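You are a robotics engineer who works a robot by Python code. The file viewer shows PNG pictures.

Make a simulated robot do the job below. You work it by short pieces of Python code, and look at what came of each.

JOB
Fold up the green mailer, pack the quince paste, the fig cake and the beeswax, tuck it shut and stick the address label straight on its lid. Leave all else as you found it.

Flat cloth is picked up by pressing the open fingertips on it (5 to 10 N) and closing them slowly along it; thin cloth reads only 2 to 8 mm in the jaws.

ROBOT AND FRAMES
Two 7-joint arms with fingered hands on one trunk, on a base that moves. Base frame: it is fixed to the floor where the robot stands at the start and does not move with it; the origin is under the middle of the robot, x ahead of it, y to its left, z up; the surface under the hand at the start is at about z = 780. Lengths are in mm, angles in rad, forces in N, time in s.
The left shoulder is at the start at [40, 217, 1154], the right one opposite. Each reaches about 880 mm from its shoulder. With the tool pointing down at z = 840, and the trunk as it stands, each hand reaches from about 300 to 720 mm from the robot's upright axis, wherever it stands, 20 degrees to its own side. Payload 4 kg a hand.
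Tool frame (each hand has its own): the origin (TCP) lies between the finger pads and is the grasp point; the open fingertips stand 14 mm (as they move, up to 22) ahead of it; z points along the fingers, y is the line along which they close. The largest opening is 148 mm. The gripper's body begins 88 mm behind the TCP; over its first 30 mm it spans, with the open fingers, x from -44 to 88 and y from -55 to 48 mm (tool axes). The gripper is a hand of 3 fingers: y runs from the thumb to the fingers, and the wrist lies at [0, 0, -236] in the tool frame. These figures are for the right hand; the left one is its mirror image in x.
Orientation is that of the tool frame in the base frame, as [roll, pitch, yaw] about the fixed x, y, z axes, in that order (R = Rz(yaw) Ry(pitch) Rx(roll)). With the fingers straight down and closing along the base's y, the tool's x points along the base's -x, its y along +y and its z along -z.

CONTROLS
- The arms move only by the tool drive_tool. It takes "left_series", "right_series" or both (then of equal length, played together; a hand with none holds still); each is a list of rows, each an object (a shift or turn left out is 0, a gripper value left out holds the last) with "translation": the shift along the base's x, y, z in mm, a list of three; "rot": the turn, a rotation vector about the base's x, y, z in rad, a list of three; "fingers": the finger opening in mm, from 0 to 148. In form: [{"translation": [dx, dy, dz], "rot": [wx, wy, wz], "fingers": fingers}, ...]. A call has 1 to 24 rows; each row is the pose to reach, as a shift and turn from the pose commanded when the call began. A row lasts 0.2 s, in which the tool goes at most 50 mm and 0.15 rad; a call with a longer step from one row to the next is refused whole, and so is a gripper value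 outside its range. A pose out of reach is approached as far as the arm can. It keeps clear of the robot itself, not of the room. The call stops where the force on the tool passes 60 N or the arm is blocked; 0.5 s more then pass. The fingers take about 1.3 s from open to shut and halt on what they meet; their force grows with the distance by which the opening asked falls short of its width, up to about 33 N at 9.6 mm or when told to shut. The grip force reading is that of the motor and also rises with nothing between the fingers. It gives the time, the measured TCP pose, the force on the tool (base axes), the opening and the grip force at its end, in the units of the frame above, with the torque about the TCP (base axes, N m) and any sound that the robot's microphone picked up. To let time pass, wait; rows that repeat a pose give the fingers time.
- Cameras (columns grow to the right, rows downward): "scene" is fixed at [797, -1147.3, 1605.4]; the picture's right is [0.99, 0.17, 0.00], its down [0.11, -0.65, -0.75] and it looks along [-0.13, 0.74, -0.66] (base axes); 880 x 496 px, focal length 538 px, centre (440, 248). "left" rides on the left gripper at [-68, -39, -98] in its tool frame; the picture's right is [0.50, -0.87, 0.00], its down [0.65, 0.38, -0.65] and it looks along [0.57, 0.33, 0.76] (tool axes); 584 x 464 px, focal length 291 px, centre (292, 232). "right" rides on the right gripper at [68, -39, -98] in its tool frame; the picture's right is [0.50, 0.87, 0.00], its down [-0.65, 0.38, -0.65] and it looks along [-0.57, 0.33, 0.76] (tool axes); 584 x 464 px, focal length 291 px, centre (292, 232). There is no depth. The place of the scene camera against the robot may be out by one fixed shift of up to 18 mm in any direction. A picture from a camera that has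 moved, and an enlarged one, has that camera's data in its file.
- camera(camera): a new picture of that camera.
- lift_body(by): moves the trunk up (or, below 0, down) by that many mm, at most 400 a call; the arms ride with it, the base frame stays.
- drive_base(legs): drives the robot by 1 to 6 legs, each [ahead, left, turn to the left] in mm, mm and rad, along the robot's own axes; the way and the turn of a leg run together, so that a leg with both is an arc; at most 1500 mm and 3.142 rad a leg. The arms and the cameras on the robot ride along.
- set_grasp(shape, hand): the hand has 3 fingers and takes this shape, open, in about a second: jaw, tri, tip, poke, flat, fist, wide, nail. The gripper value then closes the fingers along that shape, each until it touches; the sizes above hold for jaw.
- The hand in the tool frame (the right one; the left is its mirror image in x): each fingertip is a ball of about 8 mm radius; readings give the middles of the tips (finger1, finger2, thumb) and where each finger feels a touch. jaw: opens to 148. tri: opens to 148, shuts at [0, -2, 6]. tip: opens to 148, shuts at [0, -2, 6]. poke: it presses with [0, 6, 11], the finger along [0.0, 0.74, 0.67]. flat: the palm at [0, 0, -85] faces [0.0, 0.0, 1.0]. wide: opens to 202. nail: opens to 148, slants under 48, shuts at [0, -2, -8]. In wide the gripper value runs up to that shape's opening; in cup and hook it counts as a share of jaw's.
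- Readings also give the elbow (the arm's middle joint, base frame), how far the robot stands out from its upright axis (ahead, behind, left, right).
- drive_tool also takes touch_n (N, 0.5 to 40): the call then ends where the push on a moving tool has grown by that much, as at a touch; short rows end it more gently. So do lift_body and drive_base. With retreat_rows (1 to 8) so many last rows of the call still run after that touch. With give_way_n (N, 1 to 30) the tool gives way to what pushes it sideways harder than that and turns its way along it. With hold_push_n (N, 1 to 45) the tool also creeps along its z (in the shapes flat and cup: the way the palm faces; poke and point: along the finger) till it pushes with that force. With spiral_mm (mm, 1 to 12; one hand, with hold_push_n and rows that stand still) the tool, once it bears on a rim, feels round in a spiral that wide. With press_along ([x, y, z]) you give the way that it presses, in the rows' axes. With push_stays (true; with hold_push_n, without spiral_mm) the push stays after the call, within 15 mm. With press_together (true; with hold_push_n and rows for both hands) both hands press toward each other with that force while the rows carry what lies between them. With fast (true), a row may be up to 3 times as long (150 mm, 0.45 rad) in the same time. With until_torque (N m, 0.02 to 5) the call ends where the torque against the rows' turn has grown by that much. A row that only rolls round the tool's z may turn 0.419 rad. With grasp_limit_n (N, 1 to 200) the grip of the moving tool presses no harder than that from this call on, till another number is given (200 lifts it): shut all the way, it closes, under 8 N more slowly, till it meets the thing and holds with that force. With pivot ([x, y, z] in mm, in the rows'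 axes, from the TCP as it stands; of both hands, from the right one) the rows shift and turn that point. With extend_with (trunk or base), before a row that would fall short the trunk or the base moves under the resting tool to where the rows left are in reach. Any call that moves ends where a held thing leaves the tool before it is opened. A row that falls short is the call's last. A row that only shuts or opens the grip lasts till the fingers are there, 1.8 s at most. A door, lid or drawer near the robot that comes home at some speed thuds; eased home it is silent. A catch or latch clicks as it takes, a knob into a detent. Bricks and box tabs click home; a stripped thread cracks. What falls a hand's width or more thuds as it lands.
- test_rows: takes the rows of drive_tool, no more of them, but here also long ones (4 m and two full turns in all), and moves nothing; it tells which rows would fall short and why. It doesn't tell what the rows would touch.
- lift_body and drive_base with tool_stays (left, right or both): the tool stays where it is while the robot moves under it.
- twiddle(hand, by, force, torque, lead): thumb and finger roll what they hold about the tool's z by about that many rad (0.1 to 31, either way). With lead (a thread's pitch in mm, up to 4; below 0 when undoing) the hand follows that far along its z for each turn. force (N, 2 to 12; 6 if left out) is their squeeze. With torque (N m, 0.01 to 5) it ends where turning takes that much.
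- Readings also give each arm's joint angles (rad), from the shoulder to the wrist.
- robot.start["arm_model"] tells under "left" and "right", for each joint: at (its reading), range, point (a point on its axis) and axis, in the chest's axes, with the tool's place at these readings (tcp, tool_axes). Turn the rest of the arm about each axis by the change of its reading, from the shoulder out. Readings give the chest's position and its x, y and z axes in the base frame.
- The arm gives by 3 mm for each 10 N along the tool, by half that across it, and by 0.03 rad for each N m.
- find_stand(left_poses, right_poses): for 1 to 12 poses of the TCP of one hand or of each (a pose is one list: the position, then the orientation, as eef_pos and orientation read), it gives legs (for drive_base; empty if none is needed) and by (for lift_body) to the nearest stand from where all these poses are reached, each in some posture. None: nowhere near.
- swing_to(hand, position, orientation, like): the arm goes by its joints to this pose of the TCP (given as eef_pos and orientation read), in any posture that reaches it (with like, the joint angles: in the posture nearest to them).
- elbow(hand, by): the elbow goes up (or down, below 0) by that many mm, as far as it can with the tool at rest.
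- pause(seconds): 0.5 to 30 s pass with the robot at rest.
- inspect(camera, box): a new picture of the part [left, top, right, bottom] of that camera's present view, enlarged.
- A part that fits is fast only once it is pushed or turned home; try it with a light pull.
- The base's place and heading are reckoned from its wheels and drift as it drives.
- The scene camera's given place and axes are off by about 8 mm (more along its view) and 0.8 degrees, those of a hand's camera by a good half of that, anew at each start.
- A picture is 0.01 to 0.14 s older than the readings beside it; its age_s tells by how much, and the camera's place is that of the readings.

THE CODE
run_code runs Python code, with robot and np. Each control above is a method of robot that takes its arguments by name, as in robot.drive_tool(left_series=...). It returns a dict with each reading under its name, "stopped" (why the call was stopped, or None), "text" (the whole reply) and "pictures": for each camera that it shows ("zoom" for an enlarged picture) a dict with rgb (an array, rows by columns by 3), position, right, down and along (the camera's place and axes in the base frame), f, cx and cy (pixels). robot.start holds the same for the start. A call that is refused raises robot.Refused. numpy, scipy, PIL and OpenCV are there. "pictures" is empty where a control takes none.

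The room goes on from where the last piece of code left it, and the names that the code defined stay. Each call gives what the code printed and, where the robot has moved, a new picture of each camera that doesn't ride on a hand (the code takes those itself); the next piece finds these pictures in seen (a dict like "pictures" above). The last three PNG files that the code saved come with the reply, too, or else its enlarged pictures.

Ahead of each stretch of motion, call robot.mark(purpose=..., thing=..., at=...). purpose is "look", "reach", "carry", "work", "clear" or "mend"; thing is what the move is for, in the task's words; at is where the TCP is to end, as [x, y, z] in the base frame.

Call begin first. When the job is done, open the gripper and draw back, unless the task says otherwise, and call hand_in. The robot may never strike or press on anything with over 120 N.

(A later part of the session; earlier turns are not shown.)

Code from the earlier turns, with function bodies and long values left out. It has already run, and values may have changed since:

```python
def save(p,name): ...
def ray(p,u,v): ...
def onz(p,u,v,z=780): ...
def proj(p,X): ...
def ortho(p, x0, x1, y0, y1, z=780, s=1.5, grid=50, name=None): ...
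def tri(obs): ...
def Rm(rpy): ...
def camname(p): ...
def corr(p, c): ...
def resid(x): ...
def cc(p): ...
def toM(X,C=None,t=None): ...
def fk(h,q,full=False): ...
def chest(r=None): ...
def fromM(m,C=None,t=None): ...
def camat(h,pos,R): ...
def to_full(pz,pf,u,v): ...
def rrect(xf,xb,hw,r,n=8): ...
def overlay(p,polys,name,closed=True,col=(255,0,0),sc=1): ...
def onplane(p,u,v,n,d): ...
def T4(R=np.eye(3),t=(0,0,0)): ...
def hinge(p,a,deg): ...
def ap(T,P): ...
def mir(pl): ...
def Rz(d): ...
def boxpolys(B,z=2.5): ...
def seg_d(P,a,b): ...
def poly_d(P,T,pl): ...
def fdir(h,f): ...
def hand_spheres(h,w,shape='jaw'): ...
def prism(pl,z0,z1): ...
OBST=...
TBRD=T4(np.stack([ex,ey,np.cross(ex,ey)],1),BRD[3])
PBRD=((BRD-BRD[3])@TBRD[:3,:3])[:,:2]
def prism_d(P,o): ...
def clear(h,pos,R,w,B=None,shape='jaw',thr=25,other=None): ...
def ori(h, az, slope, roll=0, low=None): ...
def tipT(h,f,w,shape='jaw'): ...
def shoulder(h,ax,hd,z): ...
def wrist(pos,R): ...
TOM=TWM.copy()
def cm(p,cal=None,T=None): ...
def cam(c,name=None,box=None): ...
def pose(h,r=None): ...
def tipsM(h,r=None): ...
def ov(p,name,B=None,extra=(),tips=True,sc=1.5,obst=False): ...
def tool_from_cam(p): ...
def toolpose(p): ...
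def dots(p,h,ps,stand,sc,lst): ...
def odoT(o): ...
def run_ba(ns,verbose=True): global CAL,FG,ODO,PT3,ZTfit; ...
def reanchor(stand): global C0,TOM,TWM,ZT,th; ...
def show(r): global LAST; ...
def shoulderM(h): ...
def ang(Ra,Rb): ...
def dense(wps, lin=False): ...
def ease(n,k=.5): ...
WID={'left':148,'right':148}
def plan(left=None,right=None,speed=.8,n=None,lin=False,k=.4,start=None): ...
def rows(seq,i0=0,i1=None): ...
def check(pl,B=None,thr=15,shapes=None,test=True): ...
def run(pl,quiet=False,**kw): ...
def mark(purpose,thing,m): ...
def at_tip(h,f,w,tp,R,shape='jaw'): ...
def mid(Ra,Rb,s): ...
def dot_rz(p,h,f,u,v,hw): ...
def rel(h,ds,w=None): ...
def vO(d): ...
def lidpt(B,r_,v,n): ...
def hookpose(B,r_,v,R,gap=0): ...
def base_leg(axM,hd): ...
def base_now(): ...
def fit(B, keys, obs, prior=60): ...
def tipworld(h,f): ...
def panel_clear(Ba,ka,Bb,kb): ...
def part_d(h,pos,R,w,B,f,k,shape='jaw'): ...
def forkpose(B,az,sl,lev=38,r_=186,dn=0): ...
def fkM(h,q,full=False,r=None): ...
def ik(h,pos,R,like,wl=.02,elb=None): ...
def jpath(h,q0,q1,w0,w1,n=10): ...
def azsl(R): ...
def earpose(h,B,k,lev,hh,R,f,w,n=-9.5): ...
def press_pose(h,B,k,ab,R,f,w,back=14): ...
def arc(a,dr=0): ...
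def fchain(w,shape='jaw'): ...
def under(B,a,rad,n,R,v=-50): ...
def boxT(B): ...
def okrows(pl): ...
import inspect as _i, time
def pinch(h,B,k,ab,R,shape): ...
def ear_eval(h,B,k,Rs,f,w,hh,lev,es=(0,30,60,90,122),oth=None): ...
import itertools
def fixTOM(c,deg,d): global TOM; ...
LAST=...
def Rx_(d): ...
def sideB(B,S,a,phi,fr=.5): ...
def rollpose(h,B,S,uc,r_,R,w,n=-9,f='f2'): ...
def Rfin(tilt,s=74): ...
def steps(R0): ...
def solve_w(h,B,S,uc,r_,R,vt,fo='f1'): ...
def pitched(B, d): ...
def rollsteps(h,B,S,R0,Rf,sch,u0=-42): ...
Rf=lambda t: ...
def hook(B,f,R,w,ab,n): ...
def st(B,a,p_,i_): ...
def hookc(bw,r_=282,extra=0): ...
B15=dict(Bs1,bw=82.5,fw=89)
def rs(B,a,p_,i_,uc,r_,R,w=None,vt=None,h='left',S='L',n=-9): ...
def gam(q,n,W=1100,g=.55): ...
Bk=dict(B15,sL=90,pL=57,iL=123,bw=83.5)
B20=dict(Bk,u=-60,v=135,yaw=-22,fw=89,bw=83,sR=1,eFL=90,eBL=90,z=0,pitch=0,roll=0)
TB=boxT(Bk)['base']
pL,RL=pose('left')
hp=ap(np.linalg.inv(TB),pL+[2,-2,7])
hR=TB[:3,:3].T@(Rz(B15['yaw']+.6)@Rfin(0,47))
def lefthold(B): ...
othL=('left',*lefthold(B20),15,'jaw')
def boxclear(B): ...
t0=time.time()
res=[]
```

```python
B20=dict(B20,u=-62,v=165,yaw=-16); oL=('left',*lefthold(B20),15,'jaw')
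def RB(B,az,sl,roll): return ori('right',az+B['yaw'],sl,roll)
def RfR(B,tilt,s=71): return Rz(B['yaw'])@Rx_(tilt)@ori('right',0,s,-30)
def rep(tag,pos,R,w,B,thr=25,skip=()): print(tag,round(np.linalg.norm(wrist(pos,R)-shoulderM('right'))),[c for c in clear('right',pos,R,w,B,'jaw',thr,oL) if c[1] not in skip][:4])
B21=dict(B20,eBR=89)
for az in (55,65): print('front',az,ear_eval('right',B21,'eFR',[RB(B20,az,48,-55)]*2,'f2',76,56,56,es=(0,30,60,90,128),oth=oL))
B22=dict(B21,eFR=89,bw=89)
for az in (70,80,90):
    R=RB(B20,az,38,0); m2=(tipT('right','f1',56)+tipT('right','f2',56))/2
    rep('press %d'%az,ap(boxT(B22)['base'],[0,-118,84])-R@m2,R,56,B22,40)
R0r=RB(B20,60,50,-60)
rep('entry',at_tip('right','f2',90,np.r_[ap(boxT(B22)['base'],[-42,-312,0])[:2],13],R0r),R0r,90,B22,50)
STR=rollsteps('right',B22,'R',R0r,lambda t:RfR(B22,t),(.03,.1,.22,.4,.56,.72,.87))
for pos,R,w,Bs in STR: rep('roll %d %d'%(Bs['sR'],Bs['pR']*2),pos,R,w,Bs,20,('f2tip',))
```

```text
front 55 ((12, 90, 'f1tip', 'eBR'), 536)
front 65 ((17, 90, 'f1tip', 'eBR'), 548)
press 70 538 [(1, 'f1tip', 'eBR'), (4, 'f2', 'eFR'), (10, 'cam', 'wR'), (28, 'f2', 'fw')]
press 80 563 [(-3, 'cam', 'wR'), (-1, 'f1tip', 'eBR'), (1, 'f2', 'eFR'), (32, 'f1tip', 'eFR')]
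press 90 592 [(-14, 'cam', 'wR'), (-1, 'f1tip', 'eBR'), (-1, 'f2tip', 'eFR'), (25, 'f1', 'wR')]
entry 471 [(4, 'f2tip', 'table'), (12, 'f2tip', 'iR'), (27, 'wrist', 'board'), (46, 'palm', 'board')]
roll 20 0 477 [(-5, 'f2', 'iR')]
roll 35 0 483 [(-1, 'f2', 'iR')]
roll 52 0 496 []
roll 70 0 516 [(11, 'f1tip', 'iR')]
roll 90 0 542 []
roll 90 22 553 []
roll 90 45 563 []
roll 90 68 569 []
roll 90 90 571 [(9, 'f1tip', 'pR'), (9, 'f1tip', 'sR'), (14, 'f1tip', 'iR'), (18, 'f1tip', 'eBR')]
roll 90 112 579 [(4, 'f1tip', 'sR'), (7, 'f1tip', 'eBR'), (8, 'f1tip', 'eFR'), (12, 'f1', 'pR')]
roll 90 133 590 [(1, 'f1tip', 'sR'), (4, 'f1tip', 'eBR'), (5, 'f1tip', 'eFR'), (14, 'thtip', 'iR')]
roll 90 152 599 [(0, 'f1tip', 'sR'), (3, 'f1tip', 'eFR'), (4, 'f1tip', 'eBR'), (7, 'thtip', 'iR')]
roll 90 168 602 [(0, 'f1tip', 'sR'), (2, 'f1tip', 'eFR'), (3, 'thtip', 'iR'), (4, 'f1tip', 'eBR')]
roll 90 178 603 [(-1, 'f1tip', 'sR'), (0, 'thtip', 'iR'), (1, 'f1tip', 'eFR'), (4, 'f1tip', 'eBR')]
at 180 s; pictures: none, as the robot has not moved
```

```python
mark('work','left side wall of the mailer, held shut',pose('left')[0]+[0,0,6])
r=robot.drive_tool(left_series=rel('left',[[0,2,10],[0,4,21],[0,5,29]]),grasp_limit_n=26); show(r)
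pR,RR=pose('right')
RBE=RB(B20,72,36,-18)
up=pR+[-2,0,66]; sb=np.array([-138,-48,172.]); Rsb=mid(RR,RBE,.6)
offR=np.array([0,0,11.])
PLr0=plan(right=[(pR+offR*.8,RR,30),(pR+offR+[0,0,6],RR,46)],n=3)
mark('clear','front wall of the mailer',up)
r=run(PLr0,grasp_limit_n=200)
print(tipsM('right'),tipsM('left'))
p=cam('scene','s.png',[360,130,600,370]); ov(p,'s.png',Bk)
```

```text
t 181.6 stopped: None
  left [ 10.7 101.7  33.4] F [-0.3  4.8  0.3] w 14.6 g 26.2 q [1.72, 0.21, -2.13, 1.19, -2.29, 0.97, 0.62] elb [-315.  307.  316.]
  right [-112.8  -51.    41.8] F [-7.2 -1.5 22.5] w 5.5 g 29.5 q [1.77, 0.04, -2.16, 0.81, -1.46, 1.54, 0.1] elb [-364. -166.  335.]
   ['left_touch: [[-11.2, 1.4, 3.4], -, [-0.5, -5.6, 1.9]]', 'right_touch: [-, -, [-2.9, -5.4, -5.7]]', "left joints allow a turn about the tool's z of: [3.84, -2.793]"]
t 182.7 stopped: None
  left [12.6 99.9 32.9] F [-0.4  0.8  1. ] w 14.7 g 25.8 q [1.72, 0.21, -2.13, 1.21, -2.3, 0.98, 0.64] elb [-318.  304.  319.]
  right [-111.1  -49.    46.5] F [-0.4 -0.1  0.7] w 44.7 g 0.1 q [1.79, 0.04, -2.16, 0.83, -1.46, 1.55, 0.09] elb [-369. -168.  341.]
   ['left_touch: [[-11.1, 1.2, 3.4], -, [-1.0, -6.2, 1.3]]', "right joints allow a turn about the tool's z of: [2.967, -2.967]"]
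{'f1': array([-125.4,  -71.8,   54.1]), 'f2': array([-123.7,  -26.5,   53.8]), 'th': array([-79.1, -48.3,  53.6])} {'f1': array([ 20.6, 114. ,  33.5]), 'f2': array([11.4, 95. , 30.9]), 'th': array([20.4, 95.4, 35.5])}
at 183 s; pictures: scene, s.png
```

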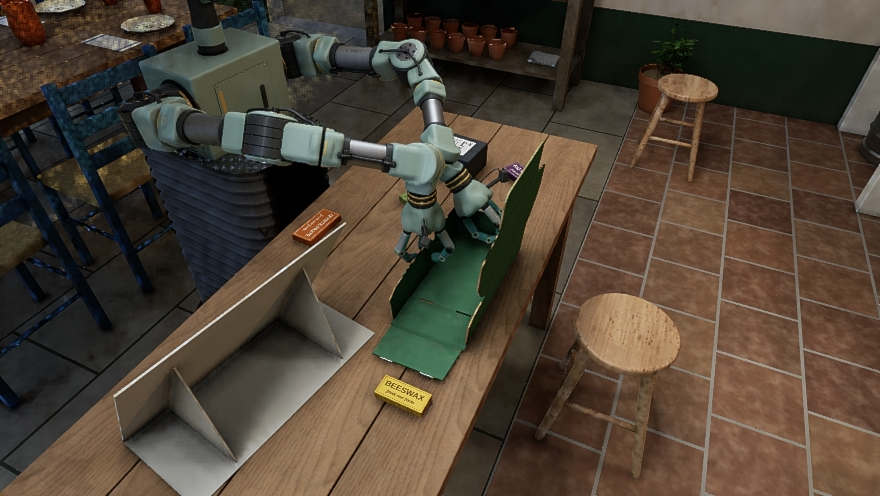

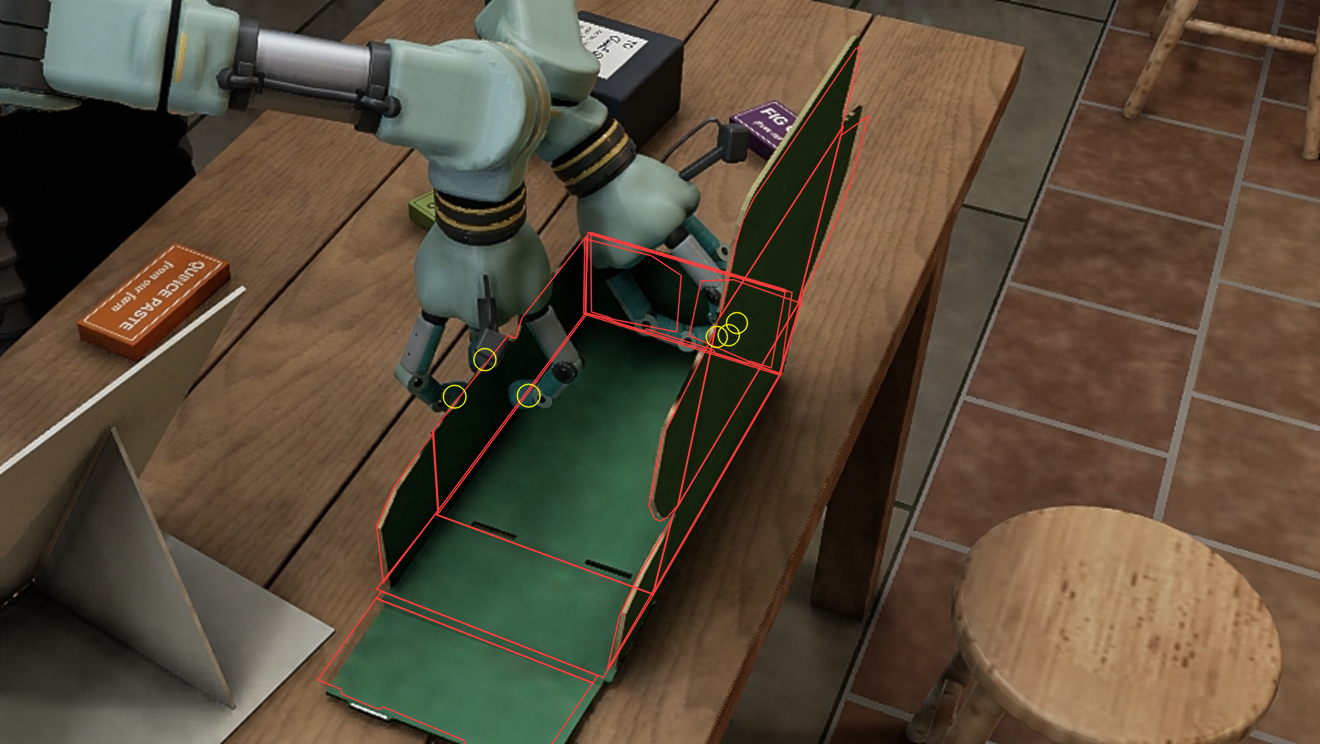

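```python
Bnow=dict(Bk,u=-21.5,v=-16.5,yaw=-1.0,pitch=0,z=0)
TB=boxT(Bnow)['base']; pL,RL=pose('left'); pR,RR=pose('right')
hp=ap(np.linalg.inv(TB),pL-[0,0,3]); hR=TB[:3,:3].T@RL
way=[dict(B20,u=-27,v=55,yaw=-3),dict(B20,u=-48,v=122,yaw=-10),B20]
PLl=plan(left=[(*lefthold(B),6) for B in way],n=10,k=.8)['left']
PLr=plan(right=[(pR+[-2,0,62],RR,46),(np.array([-125,-48,150.]),mid(RR,Rsb,.4),60),(sb,Rsb,90)],n=12,k=.3)['right']
PL={'left':[PLl[0]]*3+PLl,'right':PLr+[PLr[-1]]}
print(len(PL['left']),len(PL['right']))
def boxfrom(p_,R):
    Rb=R@hR.T; yaw=np.degrees(np.arctan2(Rb[1,0],Rb[0,0])); c=p_-Rz(yaw)@hp; return dict(B20,u=c[0],v=c[1],yaw=yaw)
Bs=[boxfrom(p_,R) for p_,R,w in PL['left']]
print([boxclear(b)[0] for b in Bs[::2]])
check({'right':PL['right'],'left':PL['left']},Bs,thr=20)
print([(i,clear('right',p_,R,w,Bs[i],'nail',20)[:1]) for i,(p_,R,w) in enumerate(PL['right'])])
print(clear('right',sb,Rsb,148,B20,'jaw',50,('left',*lefthold(B20),15,'jaw'))[:5])
```

```text
14 14
[(18, 'iR', 'bbase'), (18, 'iR', 'bbase'), (16, 'iR', 'bbase'), (10, 'iR', 'bbase'), (43, 'iR', 'bbase'), (70, 'base', 'disp'), (48, 'eFL', 'disp')]
rows 13
right reach max 621 [((11, 0), ('f1tip', 'fw')), ((11, 0), ('f2tip', 'fw')), ((14, 0), ('thtip', 'fw'))]
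left reach max 572 [((-7, 0), ('palm', 'iL')), ((-7, 0), ('palm', 'pL')), ((-6, 0), ('f1tip', 'sL')), ((-4, 0), ('f2tip', 'iL')), ((-4, 0), ('thtip', 'iL')), ((-4, 7), ('wrist', 'iL')), ((-4, 7), ('wrist', 'pL')), ((-3, 0), ('f1tip', 'eBL')), ((-1, 0), ('f1tip', 'iL')), ((-1, 0), ('f2tip', 'eBL'))]
every row is in reach
[(0, [(11, 'f1tip', 'fw')]), (1, [(11, 'f1tip', 'fw')]), (2, []), (3, []), (4, []), (5, []), (6, []), (7, []), (8, []), (9, []), (10, []), (11, []), (12, []), (13, [])]
[]
at 183 s; pictures: scene
```

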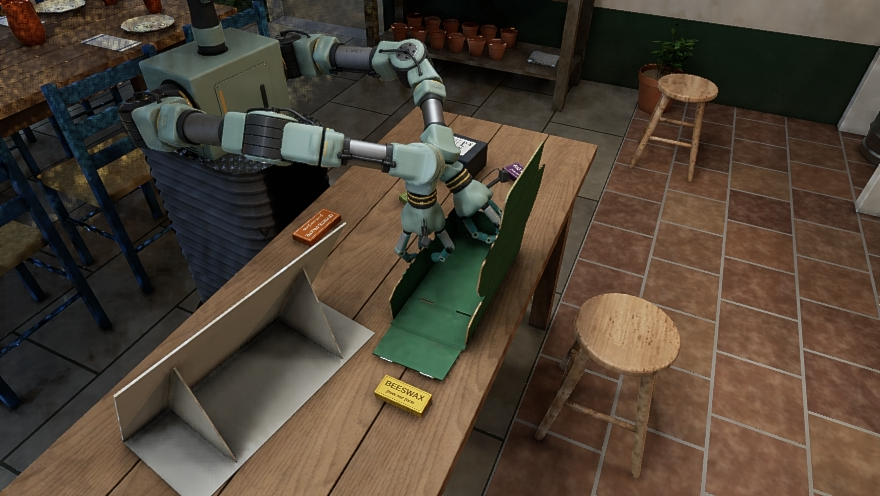

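```python
way=[dict(B20,u=-21.5,v=55,yaw=-1.5),dict(B20,u=-44,v=122,yaw=-9),B20]
PLl=plan(left=[(*lefthold(B),6) for B in way],n=10,k=.8)['left']
PL={'left':[PLl[0]]*3+PLl,'right':PLr+[PLr[-1]]}
Bs=[boxfrom(p_,R) for p_,R,w in PL['left']]; print(min(boxclear(b)[0] for b in Bs))
if okrows(PL)[0]:
    mark('carry','mailer, slid to where its right side can be reached',lefthold(B20)[0])
    r=run(PL)
    mark('reach','right back ear of the mailer',sb)
    r=robot.set_grasp(shape='jaw',hand='right'); WID['right']=148; show(r)
    p=cam('scene','s.png',[370,110,590,330]); ov(p,'s.png',B20)
    p2=cam('left'); ov(p2,'l.png',B20); p3=cam('right'); ov(p3,'r.png',B20)
```

```text
(17, 'iR', 'bbase')
t 186.6 stopped: None
  left [  1.5 269.9  30.9] F [ 0.2 -1.2  3.4] w 13.7 g 26.0 q [1.76, 0.67, -2.18, 1.41, -2.13, 0.61, 0.25] elb [-360.  467.  322.]
  right [-138.   -47.6  172.2] F [-0.4  0.5  0.5] w 89.6 g 0.0 q [1.98, 0.53, -1.93, 1.62, -1.64, 0.98, -0.01] elb [-438. -329.  403.]
   ['left_touch: [[-11.1, 2.1, 5.5], [2.0, -0.9, 1.4], [-1.1, -6.1, 2.5]]', "left joints allow a turn about the tool's z of: [3.491, -3.665]", "right joints allow a turn about the tool's z of: [3.142, -2.967]"]
t 187.5 stopped: None
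  left [  1.4 269.9  30.9] F [-0.1 -2.1  3.9] w 13.7 g 26.7 q [1.76, 0.67, -2.18, 1.41, -2.13, 0.61, 0.25] elb [-360.  467.  322.]
  right [-136.3  -47.9  171.5] F [ 0.3 -0.7 -0.6] w 144.3 g 0.0 q [1.98, 0.53, -1.93, 1.62, -1.64, 0.98, -0.02] elb [-438. -329.  403.]
   ['left_touch: [[-10.2, 0.3, 4.9], -, [-0.6, -4.4, 3.5]]']
at 188 s; pictures: scene, s.png, l.png, r.png
```

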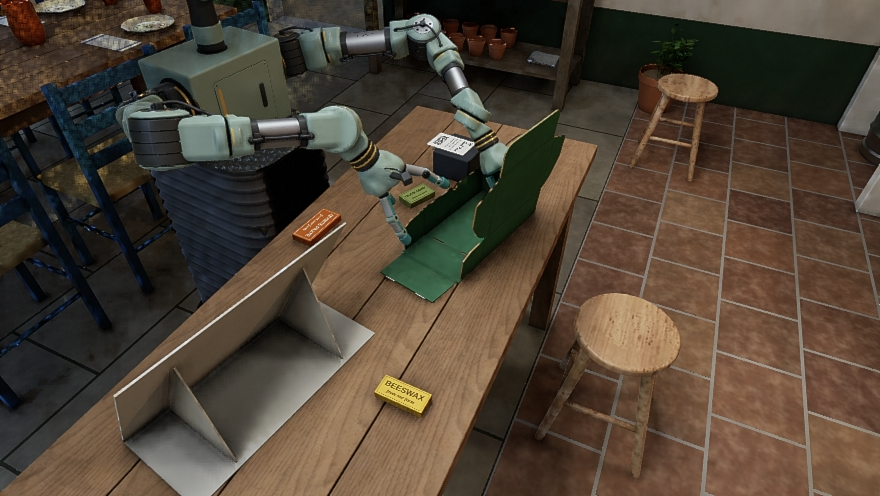

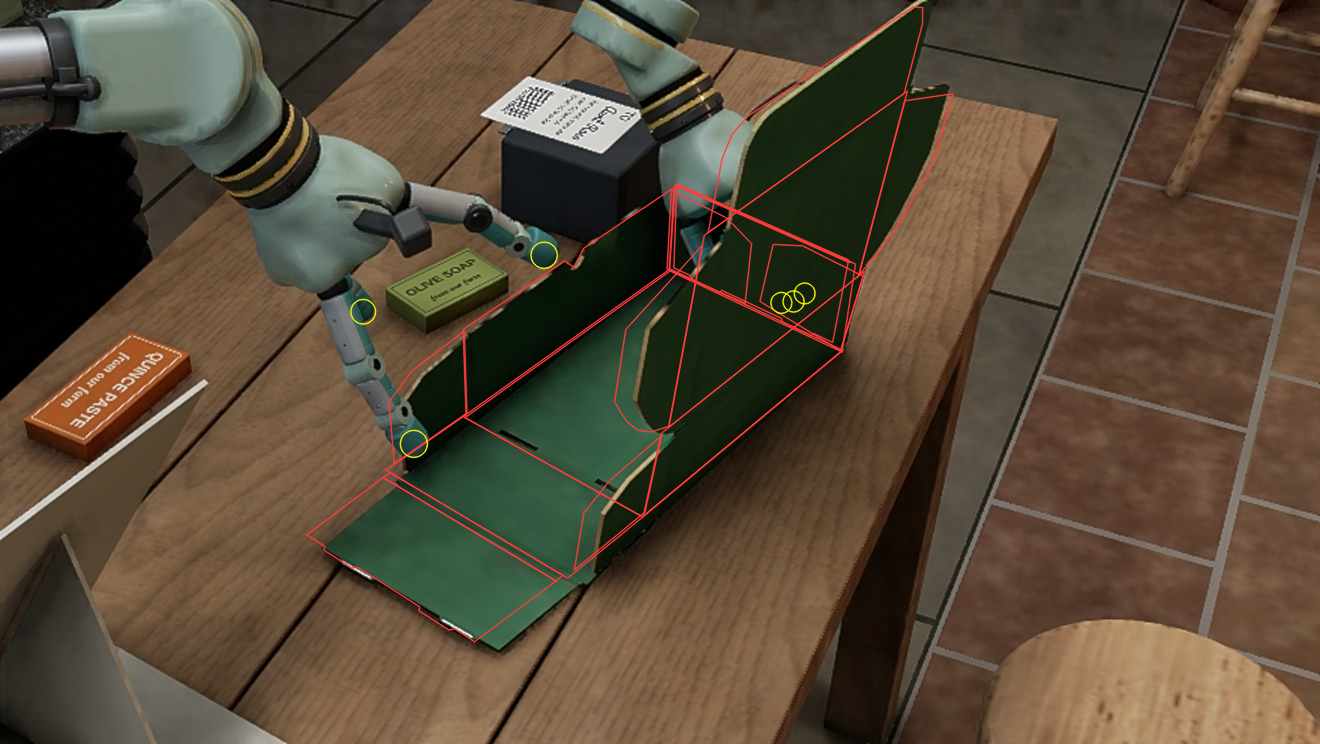

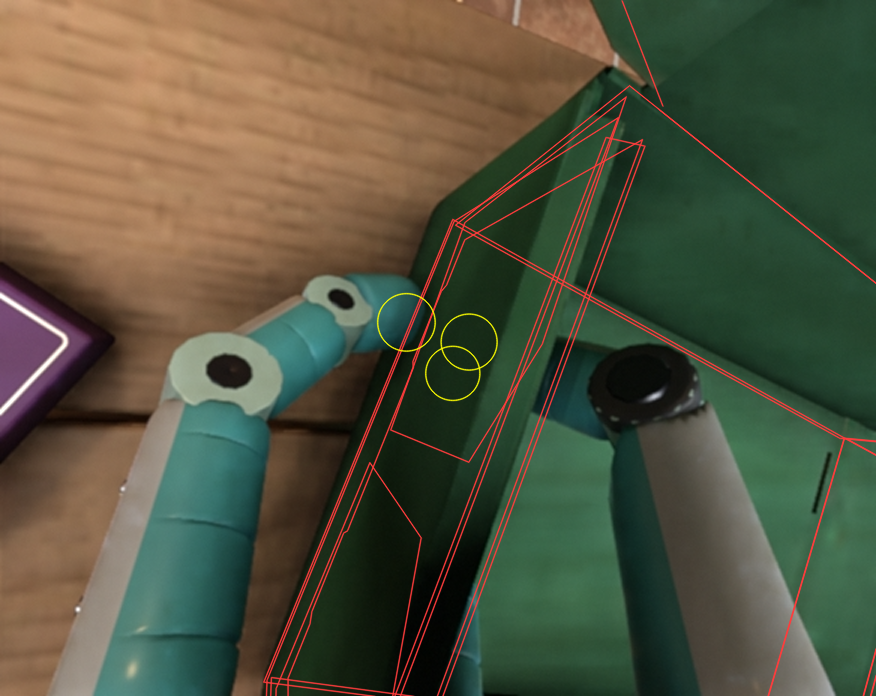

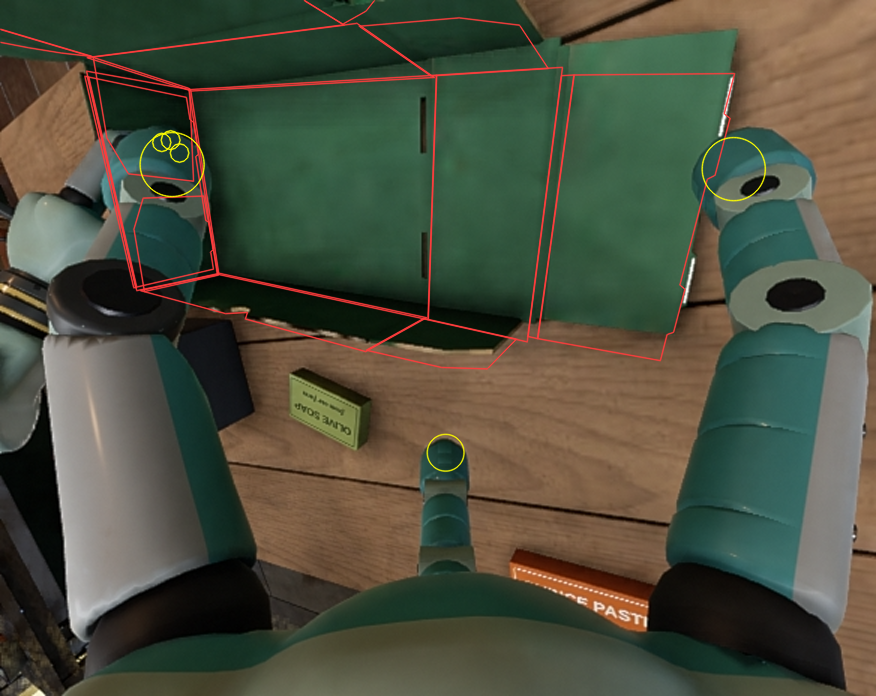

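```python
obs=[(p,1.5,'iR',(-75,-288),(323,545)),(p,1.5,'iR',(75,-288),(499,650)),(p,1.5,'sR',(82,-204.5),(594,583)),(p,1.5,'eBR',(141.5,-198),(601,514)),(p,1.5,'eBR',(86,-197),(597,571)),(p,1.5,'wR',(286,-184),(648,330)),(p,1.5,'eFR',(-86,-197),(405,469)),
(p3,1.5,'iR',(75,-288),(737,30)),(p3,1.5,'iR',(-75,-288),(673,332)),(p3,1.5,'sR',(82,-204.5),(560,39)),(p3,1.5,'eFR',(-141.5,-198),(492,351)),(p3,1.5,'eFR',(-86,-197),(519,318)),(p3,1.5,'eBR',(86,-197),(541,40)),(p3,1.5,'base',(43,-119),(423,125)),(p3,1.5,'base',(-43,-119),(424,255)),
(p2,1.5,'base',(83,125,0),(438,205)),(p2,1.5,'base',(43,-119),(822,483))]
B21=fit(B20,['u','v','yaw','fw','bw','sR','roll'],obs)
ov(p,'s.png',B21); ov(p3,'r.png',B21)
```

```text
{'u': -55.4, 'v': 164.4, 'yaw': -13.9, 'fw': 87.8, 'bw': 83.8, 'sR': 0.5, 'roll': -0.5} res [ 0.1  0.9  0.1 -0.  -3.9  0.3  2.8  1.3 -1.3  2.  -0.2 -0.9  0.7  1.2
 -1.5  0.1 -2.5  1.5 -1.7 -1.4 -1.7 -0.1  0.3  2.5  1.  -1.7  0.4 -0.6
 -0.  -0.6  0.6  1.6 -0.1  0.3]
at 188 s; pictures: s.png, r.png
```

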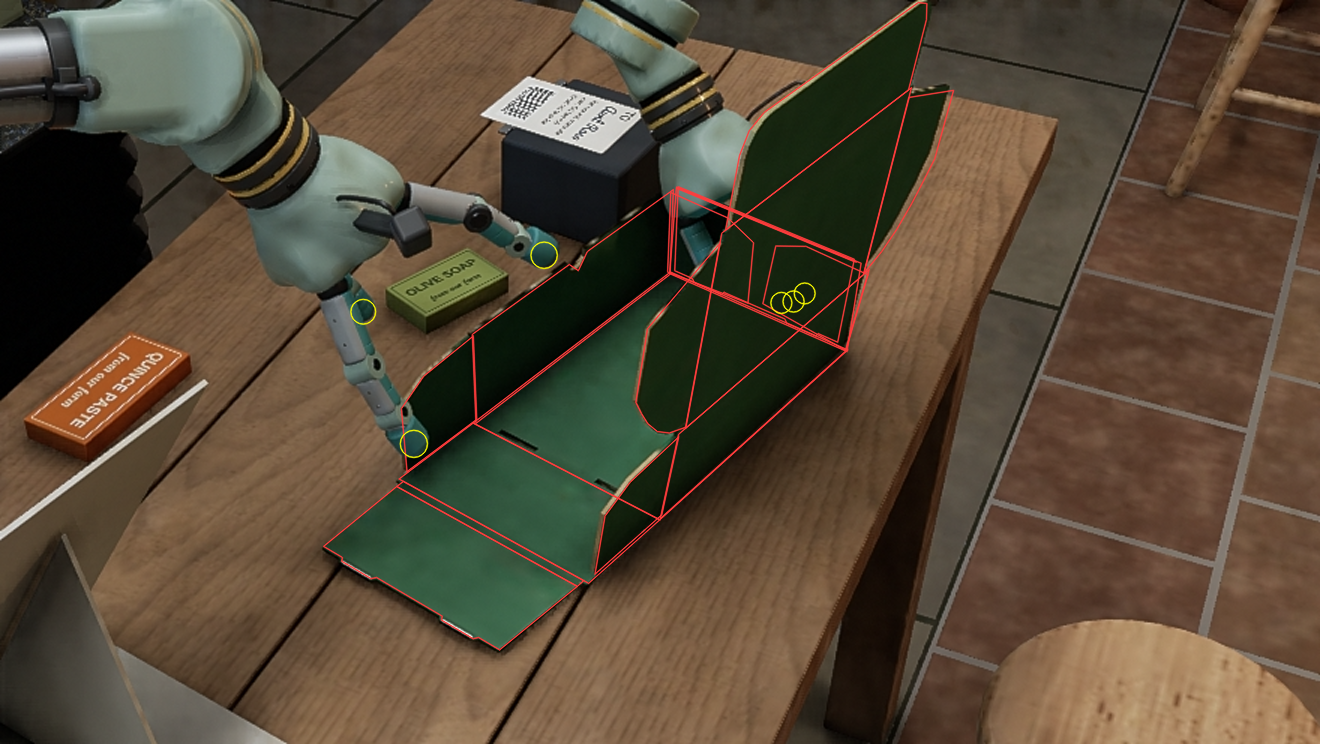

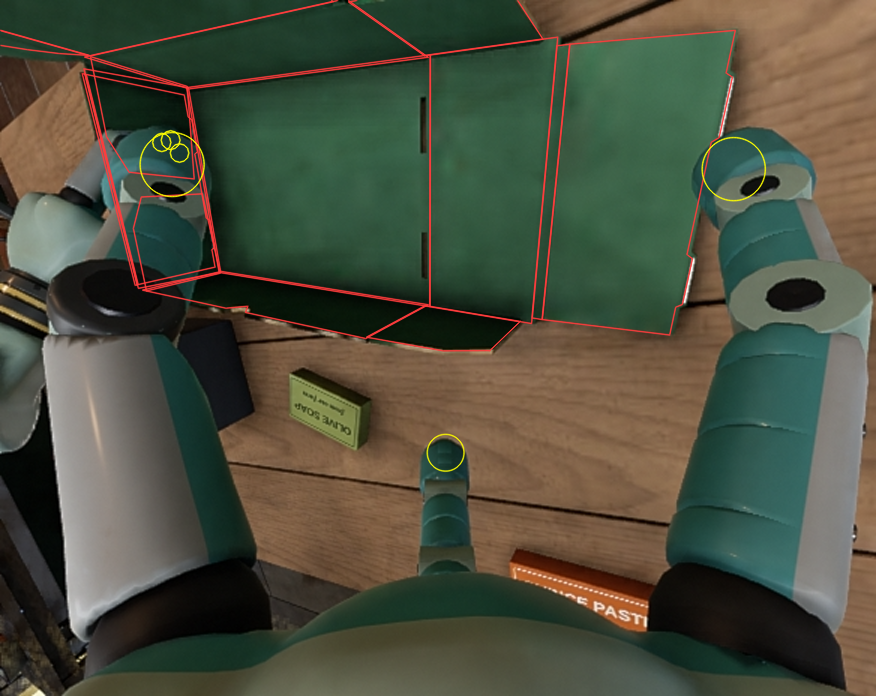

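```python
B21['roll']=0
oL=('left',*pose('left'),15,'jaw')
best=[]
for az,sl,roll,w in itertools.product((60,66,72,78),(34,38,42),(-10,-20),(46,56)):
    R=RB(B21,az,sl,roll); ev=ear_eval('right',B21,'eBR',[R,R],'f1',w,48,60,es=(0,40,80,128),oth=oL)
    pa_=earpose('right',B21,'eBR',92,56,R,'f1',w,n=-15); c=clear('right',pa_,R,w,B21,'jaw',40,oL); c=[x for x in c if not(x[1].startswith('f1') and x[2]=='eBR')]
    best.append((min(ev[0][0],c[0][0]),ev,c[0],az,sl,roll,w))
for b in sorted(best,reverse=True)[:8]: print(b)
```

```text
(14, ((17, 0, 'thtip', 'eBR'), 621), (14, 'thtip', 'eBR'), 78, 42, -10, 56)
(14, ((15, 0, 'cam', 'wR'), 618), (14, 'wrist', 'board'), 78, 42, -20, 56)
(13, ((19, 0, 'thtip', 'eBR'), 620), (13, 'wrist', 'board'), 78, 38, -20, 46)
(13, ((18, 0, 'cam', 'wR'), 623), (13, 'thtip', 'eBR'), 78, 42, -20, 46)
(13, ((15, 40, 'wrist', 'board'), 619), (13, 'wrist', 'board'), 78, 34, -20, 46)
(13, ((13, 0, 'thtip', 'eBR'), 620), (13, 'thtip', 'eBR'), 78, 34, -10, 46)
(12, ((18, 0, 'thtip', 'eBR'), 618), (12, 'wrist', 'board'), 78, 38, -10, 56)
(11, ((15, 0, 'cam', 'wR'), 604), (11, 'wrist', 'board'), 72, 42, -20, 56)
at 188 s; pictures: none, as the robot has not moved
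```

```python
def armclear(h,rows_,q=None):
    q=np.array(LAST[h+'_joint angles']) if q is None else q; out=[]
    for p_,R,w in rows_:
        q,e=ik(h,p_,R,q); pts=fkM(h,q,True)[2]; el=np.array(pts[3]); wr=wrist(p_,R)
        P=np.linspace(wr,el,12); rad=np.interp(np.linspace(0,1,12),[0,.3,.45,.7,1],[58,52,36,52,60])
        d=poly_d(P,TBRD,PBRD)-rad; out.append((round(d.min()),int(np.argmin(d)),round(e,1),el.round().tolist()))
    return out,q
RBE=RB(B21,76,41,-14); wb=54
def ebr(e,lev,hh,n): return (earpose('right',dict(B21,eBR=e),'eBR',lev,hh,RBE,'f1',wb,n=n),RBE,wb)
a0=ebr(0,96,74,22); a1=ebr(0,92,58,-12); a2=ebr(0,62,48,-13)
PLa=plan(right=[a0,a1,a2],speed=.6)
fold=[ebr(e,60,48,-9) for e in (0,20,40,60,80,100,115,130)]
PLf=plan(right=fold,start={'right':a2},n=11)
check(PLa,B21,thr=20)
for i,(p_,R,w) in enumerate(PLa['right']): print(i,p_,round(w),clear('right',p_,R,w,B21,'jaw',16,oL)[:3])
ac,q=armclear('right',PLa['right']+PLf['right']); print(ac)
print(okrows({'right':PLa['right']+PLf['right'][1:]}))
```

```text
rows 10
right reach max 619 [((-11, 7), ('wrist', 'board')), ((4, 10), ('f1tip', 'eBR')), ((13, 9), ('thtip', 'eBR')), ((17, 10), ('th', 'wR'))]
every row is in reach
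0 [-136.3  -47.9  171.5] 148 []
1 [-135.5  -47.3  165.3] 139 []
2 [-132.3  -46.8  156.9] 128 []
3 [-125.7  -46.3  146.3] 115 []
4 [-115.6  -45.9  133.7] 100 []
5 [-102.4  -45.8  119.8] 85 []
6 [-87.1 -45.7 105.2] 70 [(0, 'wrist', 'board')]
7 [-71.  -45.7  90.6] 56 [(-11, 'wrist', 'board')]
8 [-46.  -48.4  75.2] 54 [(2, 'wrist', 'board'), (7, 'f1tip', 'eBR')]
9 [-32.7 -44.1  64.5] 54 [(8, 'f1tip', 'eBR'), (13, 'thtip', 'eBR')]
10 [-29.5 -20.3  58.9] 54 [(4, 'f1tip', 'eBR'), (13, 'thtip', 'eBR')]
[(115, 0, np.float64(0.0), [-436.0, -326.0, 400.0]), (104, 0, np.float64(0.0), [-436.0, -332.0, 391.0]), (89, 0, np.float64(0.0), [-436.0, -338.0, 378.0]), (70, 0, np.float64(0.0), [-434.0, -343.0, 360.0]), (47, 0, np.float64(0.0), [-430.0, -344.0, 339.0]), (22, 0, np.float64(0.0), [-424.0, -342.0, 314.0]), (-1, 1, np.float64(0.0), [-417.0, -333.0, 289.0]), (-21, 1, np.float64(0.0), [-408.0, -318.0, 266.0]), (-30, 2, np.float64(0.0), [-395.0, -290.0, 252.0]), (-27, 3, np.float64(0.0), [-386.0, -267.0, 245.0]), (-6, 3, np.float64(0.0), [-381.0, -251.0, 242.0]), (-6, 3, np.float64(0.0), [-381.0, -251.0, 242.0]), (-5, 3, np.float64(0.0), [-384.0, -261.0, 243.0]), (-6, 3, np.float64(0.0), [-389.0, -275.0, 245.0]), (-2, 3, np.float64(0.0), [-394.0, -286.0, 248.0]), (7, 3, np.float64(0.0), [-397.0, -293.0, 251.0]), (17, 3, np.float64(0.0), [-397.0, -295.0, 254.0]), (29, 3, np.float64(0.0), [-395.0, -292.0, 257.0]), (41, 3, np.float64(0.0), [-392.0, -284.0, 259.0]), (52, 3, np.float64(0.0), [-387.0, -273.0, 260.0]), (62, 3, np.float64(0.0), [-383.0, -262.0, 260.0]), (70, 4, np.float64(0.0), [-379.0, -250.0, 259.0]), (75, 6, np.float64(0.0), [-376.0, -240.0, 257.0])]
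(True, 'every row is in reach')
at 188 s; pictures: scene
```

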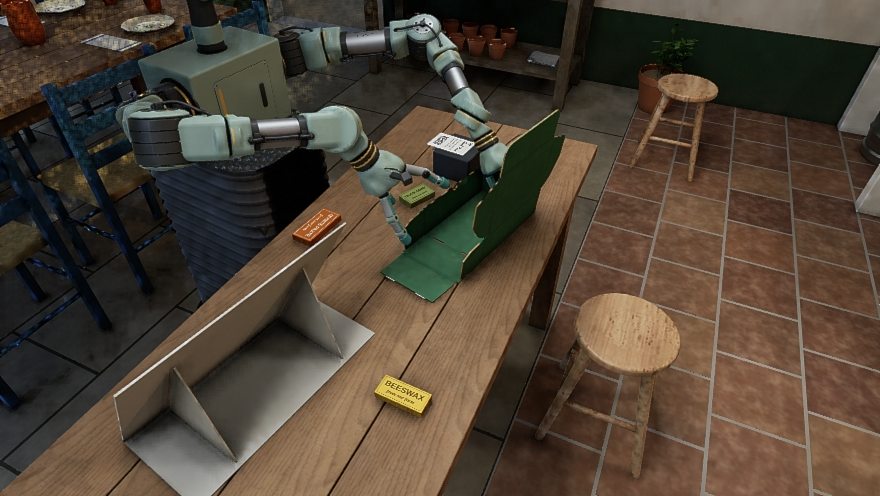

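```python
shR=shoulderM('right'); elR=ap(TOM,LAST['right_elbow']); wrR=wrist(*pose('right')); Lu=np.linalg.norm(elR-shR); Lf=np.linalg.norm(wrR-elR); print(Lu,Lf)
def forearm(p_,R,sw=(-8,15,35),h='right'):
    sh=shoulderM(h); wr=wrist(p_,R); d=np.linalg.norm(wr-sh); n=(wr-sh)/d; a=(Lu**2-Lf**2+d*d)/(2*d); rr=np.sqrt(max(Lu**2-a*a,0))
    e1=np.cross(n,[0,0,1.]); e1/=np.linalg.norm(e1); e2=np.cross(e1,n); e1=e1 if h=='right' else -e1; out=1e9
    rad=np.interp(np.linspace(0,1,12),[0,.3,.45,.7,1],[58,52,36,52,60])
    for s in np.radians(sw):
        el=sh+a*n+rr*(np.cos(s)*e1+np.sin(s)*e2); out=min(out,(poly_d(np.linspace(wr,el,12),TBRD,PBRD)-rad).min())
    return round(out)
def earc(B,k,e,lev,hh,R,f,w,gap=0,h='right'):
    Be=dict(B,**{k:e}); n=-9.
    for _ in range(4):
        d=part_d(h,earpose(h,Be,k,lev,hh,R,f,w,n=n),R,w,Be,f,k)[0]
        if abs(d-gap)<.4: break
        n+=(d-gap)
    return earpose(h,Be,k,lev,hh,R,f,w,n=n),n
res=[]
for az,sl,roll,w,hh in itertools.product((35,45,55),(30,38,46),(0,-15,-30),(46,60),(32,42)):
    R=RB(B21,az,sl,roll); cs=[]; rc=0
    for e,lev,gap in ((0,66,4),(25,64,0)):
        pos,n=earc(B21,'eBR',e,lev,hh,R,'f1',w,gap); rc=max(rc,np.linalg.norm(wrist(pos,R)-shR))
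        cs+=[(c[0],e)+c[1:] for c in clear('right',pos,R,w,dict(B21,eBR=e),'jaw',40,oL) if not(c[1].startswith('f1') and c[2]=='eBR')]+[(forearm(pos,R),e,'forearm')]
        if e==0:
            n0=n; pa_=earpose('right',B21,'eBR',92,hh+6,R,'f1',w,n=n+4); cs+=[(forearm(pa_,R)+0,-1,'forearm')]
    res.append((min(cs),round(rc),round(n0),az,sl,roll,w,hh))
for r_ in sorted(res,reverse=True)[:14]: print(r_)
```

```text
367.21638413178226 283.3351714582067
((5, 0, 'cam', 'wR'), 579, -15, 55, 46, -30, 60, 42)
((3, 0, 'thtip', 'eBR'), 583, -14, 55, 46, -30, 46, 42)
((1, 0, 'f2tip', 'sR'), 583, -14, 55, 46, -30, 46, 32)
((0, 0, 'thtip', 'eBR'), 554, -17, 45, 38, -30, 60, 42)
((0, 0, 'f2tip', 'sR'), 544, -18, 45, 30, -30, 60, 42)
((-1, 0, 'th', 'eBR'), 555, -18, 45, 30, 0, 46, 32)
((-1, -1, 'forearm'), 566, -15, 55, 38, -30, 60, 42)
((-2, 0, 'thtip', 'eBR'), 571, -15, 55, 38, -15, 60, 32)
((-2, 0, 'thtip', 'eBR'), 570, -16, 55, 38, -15, 60, 42)
((-3, 0, 'thtip', 'eBR'), 571, -17, 45, 46, -30, 60, 42)
((-3, 0, 'thtip', 'eBR'), 547, -17, 45, 30, -30, 46, 42)
((-4, 0, 'th', 'wR'), 558, -21, 35, 38, -15, 46, 32)
((-4, 0, 'th', 'wR'), 554, -18, 45, 30, 0, 46, 42)
((-4, 0, 'f2tip', 'sR'), 579, -15, 55, 46, -30, 60, 32)
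at 188 s; pictures: none, as the robot has not moved
```

```python
TB=boxT(B21)['base']; pL,RL=pose('left'); hp=ap(np.linalg.inv(TB),pL); hR=TB[:3,:3].T@RL
for (u0,v0,yw) in ((-58,176,-28),(-58,182,-33)):
    Bq_=dict(B21,u=u0,v=v0,yaw=yw); oL_=('left',*lefthold(Bq_),15,'jaw')
    print((u0,v0,yw),boxclear(Bq_)[:2],[c for c in clear('left',*lefthold(Bq_),15,None,'jaw',60) if c[2]!='table'],round(np.linalg.norm(wrist(*lefthold(Bq_))-shoulderM('left'))))
    for az,sl,roll,w in ((76,41,-14,54),(70,38,-18,50),(76,36,-14,54)):
        R=RB(Bq_,az,sl,roll)
        print('  back',az,sl,ear_eval('right',Bq_,'eBR',[R,R],'f1',w,48,60,es=(0,40,80,128),oth=oL_),[forearm(earpose('right',dict(Bq_,eBR=e),'eBR',lev,hh,R,'f1',w,n=n),R) for e,lev,hh,n in ((0,96,74,22),(0,92,58,-12),(0,60,48,-9),(40,60,48,-9))])
    B2_=dict(Bq_,eBR=89); R=RB(Bq_,62,48,-55); print('  front',ear_eval('right',B2_,'eFR',[R,R],'f2',76,56,56,es=(0,30,60,90,128),oth=oL_),forearm(earpose('right',B2_,'eFR',56,56,R,'f2',76,n=-20),R))
    R0r=RB(Bq_,60,50,-60); pe=at_tip('right','f2',90,np.r_[ap(boxT(Bq_)['base'],[-42,-314,0])[:2],13],R0r); print('  entry',forearm(pe,R0r),clear('right',pe,R0r,90,None,'jaw',60))
    STR=rollsteps('right',dict(B2_,eFR=89,bw=89),'R',R0r,lambda t:RfR(Bq_,t),(.03,.1,.22,.4,.56,.72,.87))
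    print('  roll',[forearm(s[0],s[1]) for s in STR[:6]],round(np.linalg.norm(wrist(*STR[-1][:2])-shR)),okrows(plan(right=[(pe+[0,0,60],R0r,90),(pe,R0r,90)]+[s[:3] for s in STR],n=24)))
```

```text
(-58, 176, -28) [(59, 'base', 'fig'), (60, 'sL', 'fig')] [(51, 'f1', 'fig')] 574
  back 76 41 ((18, 0, 'thtip', 'eBR'), 531) [44, 14, 27, 55]
  back 70 38 ((15, 0, 'thtip', 'eBR'), 515) [54, 24, 34, 62]
  back 76 36 ((19, 0, 'thtip', 'eBR'), 524) [37, 6, 18, 49]
  front ((17, 90, 'f1tip', 'eBR'), 520) 117
  entry 110 [(4, 'f2tip', 'table'), (55, 'f1tip', 'table'), (55, 'thtip', 'table')]
  roll [121, 135, 146, 146, 144, 142] 599 (True, 'every row is in reach')
(-58, 182, -33) [(50, 'base', 'fig'), (51, 'sL', 'fig')] [(56, 'f1', 'fig')] 590
  back 76 41 ((18, 0, 'thtip', 'eBR'), 516) [73, 42, 48, 77]
  back 70 38 ((15, 0, 'thtip', 'eBR'), 504) [82, 51, 56, 85]
  back 76 36 ((19, 0, 'thtip', 'eBR'), 506) [68, 35, 43, 71]
  front ((17, 90, 'f1tip', 'eBR'), 517) 113
  entry 136 [(4, 'f2tip', 'table'), (55, 'f1tip', 'table'), (55, 'thtip', 'table')]
  roll [134, 138, 142, 144, 144, 143] 602 (True, 'every row is in reach')
at 188 s; pictures: scene
```

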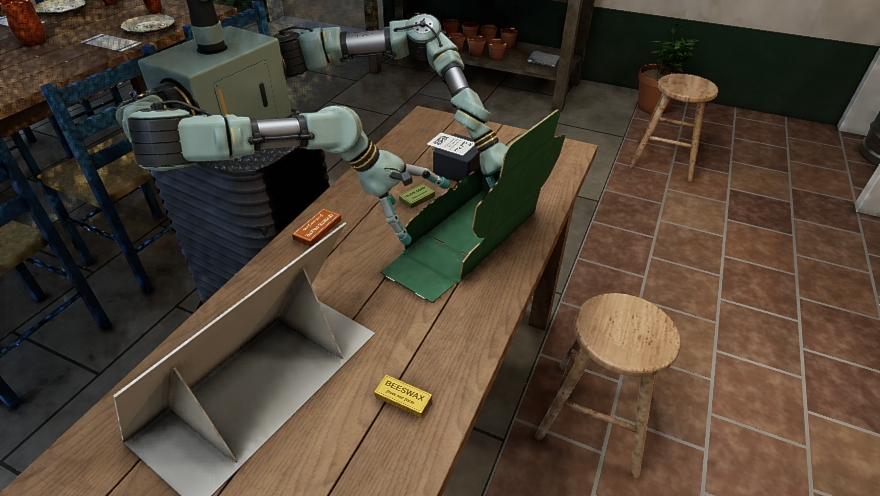

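```python
B22=dict(B21,u=-58,v=182,yaw=-33)
RBE=RB(B22,74,40,-15); wb=54
def ebr(e,lev,hh,n,B=None): return (earpose('right',dict(B or B22,eBR=e),'eBR',lev,hh,RBE,'f1',wb,n=n),RBE,wb)
apre=ebr(0,104,78,46)
lt=lefthold(dict(B22,yaw=-34.3)); lt=(lefthold(B22)[0]+[0,0,1.5],lt[1],6)
PLl=plan(left=[lt],n=7,k=.8)['left']
pR,RR=pose('right')
PLr=plan(right=[(pR+[-22,6,-28],mid(RR,RBE,.4),70),apre],n=8,k=.4)['right']
PL={'left':[PLl[0]]+PLl,'right':PLr}
Bs=[dict(boxfrom(p_,R),fw=88,bw=84) for p_,R,w in PL['left']]
print(min(boxclear(b)[0] for b in Bs))
print([(i,clear('right',p_,R,min(148,max(w,148-22*max(0,i-1))),Bs[i],'jaw',40)[:1],forearm(p_,R)) for i,(p_,R,w) in enumerate(PL['right'])])
print(okrows(PL),len(PL['left']),len(PL['right']))
```

```text
(47, 'eFL', 'disp')
[(0, [], 108), (1, [], 109), (2, [], 109), (3, [], 109), (4, [], 106), (5, [], 103), (6, [], 101), (7, [], 98), (8, [(39, 'f1tip', 'eBR')], 96)]
(True, 'every row is in reach') 9 9
at 188 s; pictures: scene
```

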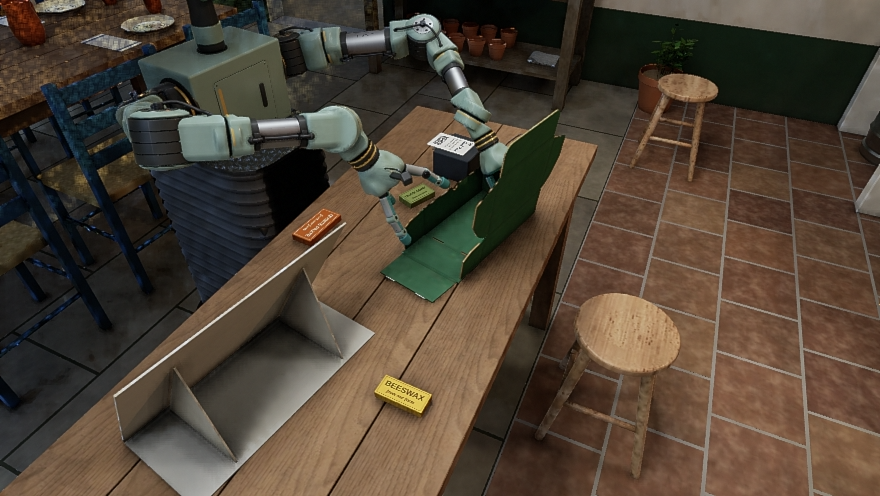

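```python
mark('carry','mailer, turned so its right side is clear of the board',lt[0])
r=run(PL)
mark('work','left side wall of the mailer, held down',pose('left')[0]+[0,0,-5])
r=robot.drive_tool(left_series=rel('left',[[0,0,-3],[0,0,-7],[0,0,-9]]),hold_push_n=24,press_along=[0,0,-1],push_stays=True); show(r)
p=cam('scene','s.png',[370,110,590,330]); ov(p,'s.png',B22)
p2=cam('left'); ov(p2,'l.png',B22); p3=cam('right'); ov(p3,'r.png',B22)
```

```text
t 189.7 stopped: None
  left [ 31.2 264.7  31.2] F [-1.2 -1.4  1.2] w 13.7 g 25.8 q [1.59, 0.65, -1.91, 1.04, -1.34, 0.66, -1.0] elb [-352.  456.  277.]
  right [-165.1   -3.3   96.9] F [-0.3  1.2  0.2] w 49.2 g 0.0 q [1.75, 0.61, -1.92, 1.92, -2.35, 0.66, 0.45] elb [-438. -356.  324.]
   ['left_touch: [[-10.6, 1.1, 4.4], -, [-1.4, -5.4, 2.2]]', "left joints allow a turn about the tool's z of: [1.92, -4.538]", "right joints allow a turn about the tool's z of: [3.665, -4.363]"]
t 190.8 stopped: None
  left [ 30.7 264.8  29.6] F [-2.2  1.8 24.3] w 13.6 g 26.0 q [1.58, 0.63, -1.9, 1.01, -1.33, 0.68, -1.03] elb [-351.  449.  274.]
  right [-166.5   -4.5   97.1] F [0.1 0.4 0.2] w 53.1 g 0.2 q [1.75, 0.61, -1.92, 1.92, -2.35, 0.65, 0.45] elb [-438. -356.  324.]
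   ['left_still pressing with: 24', 'left_touch: [[-10.8, 0.5, 4.9], -, -]', "left joints allow a turn about the tool's z of: [1.92, -4.538]"]
at 191 s; pictures: scene, s.png, l.png, r.png
```

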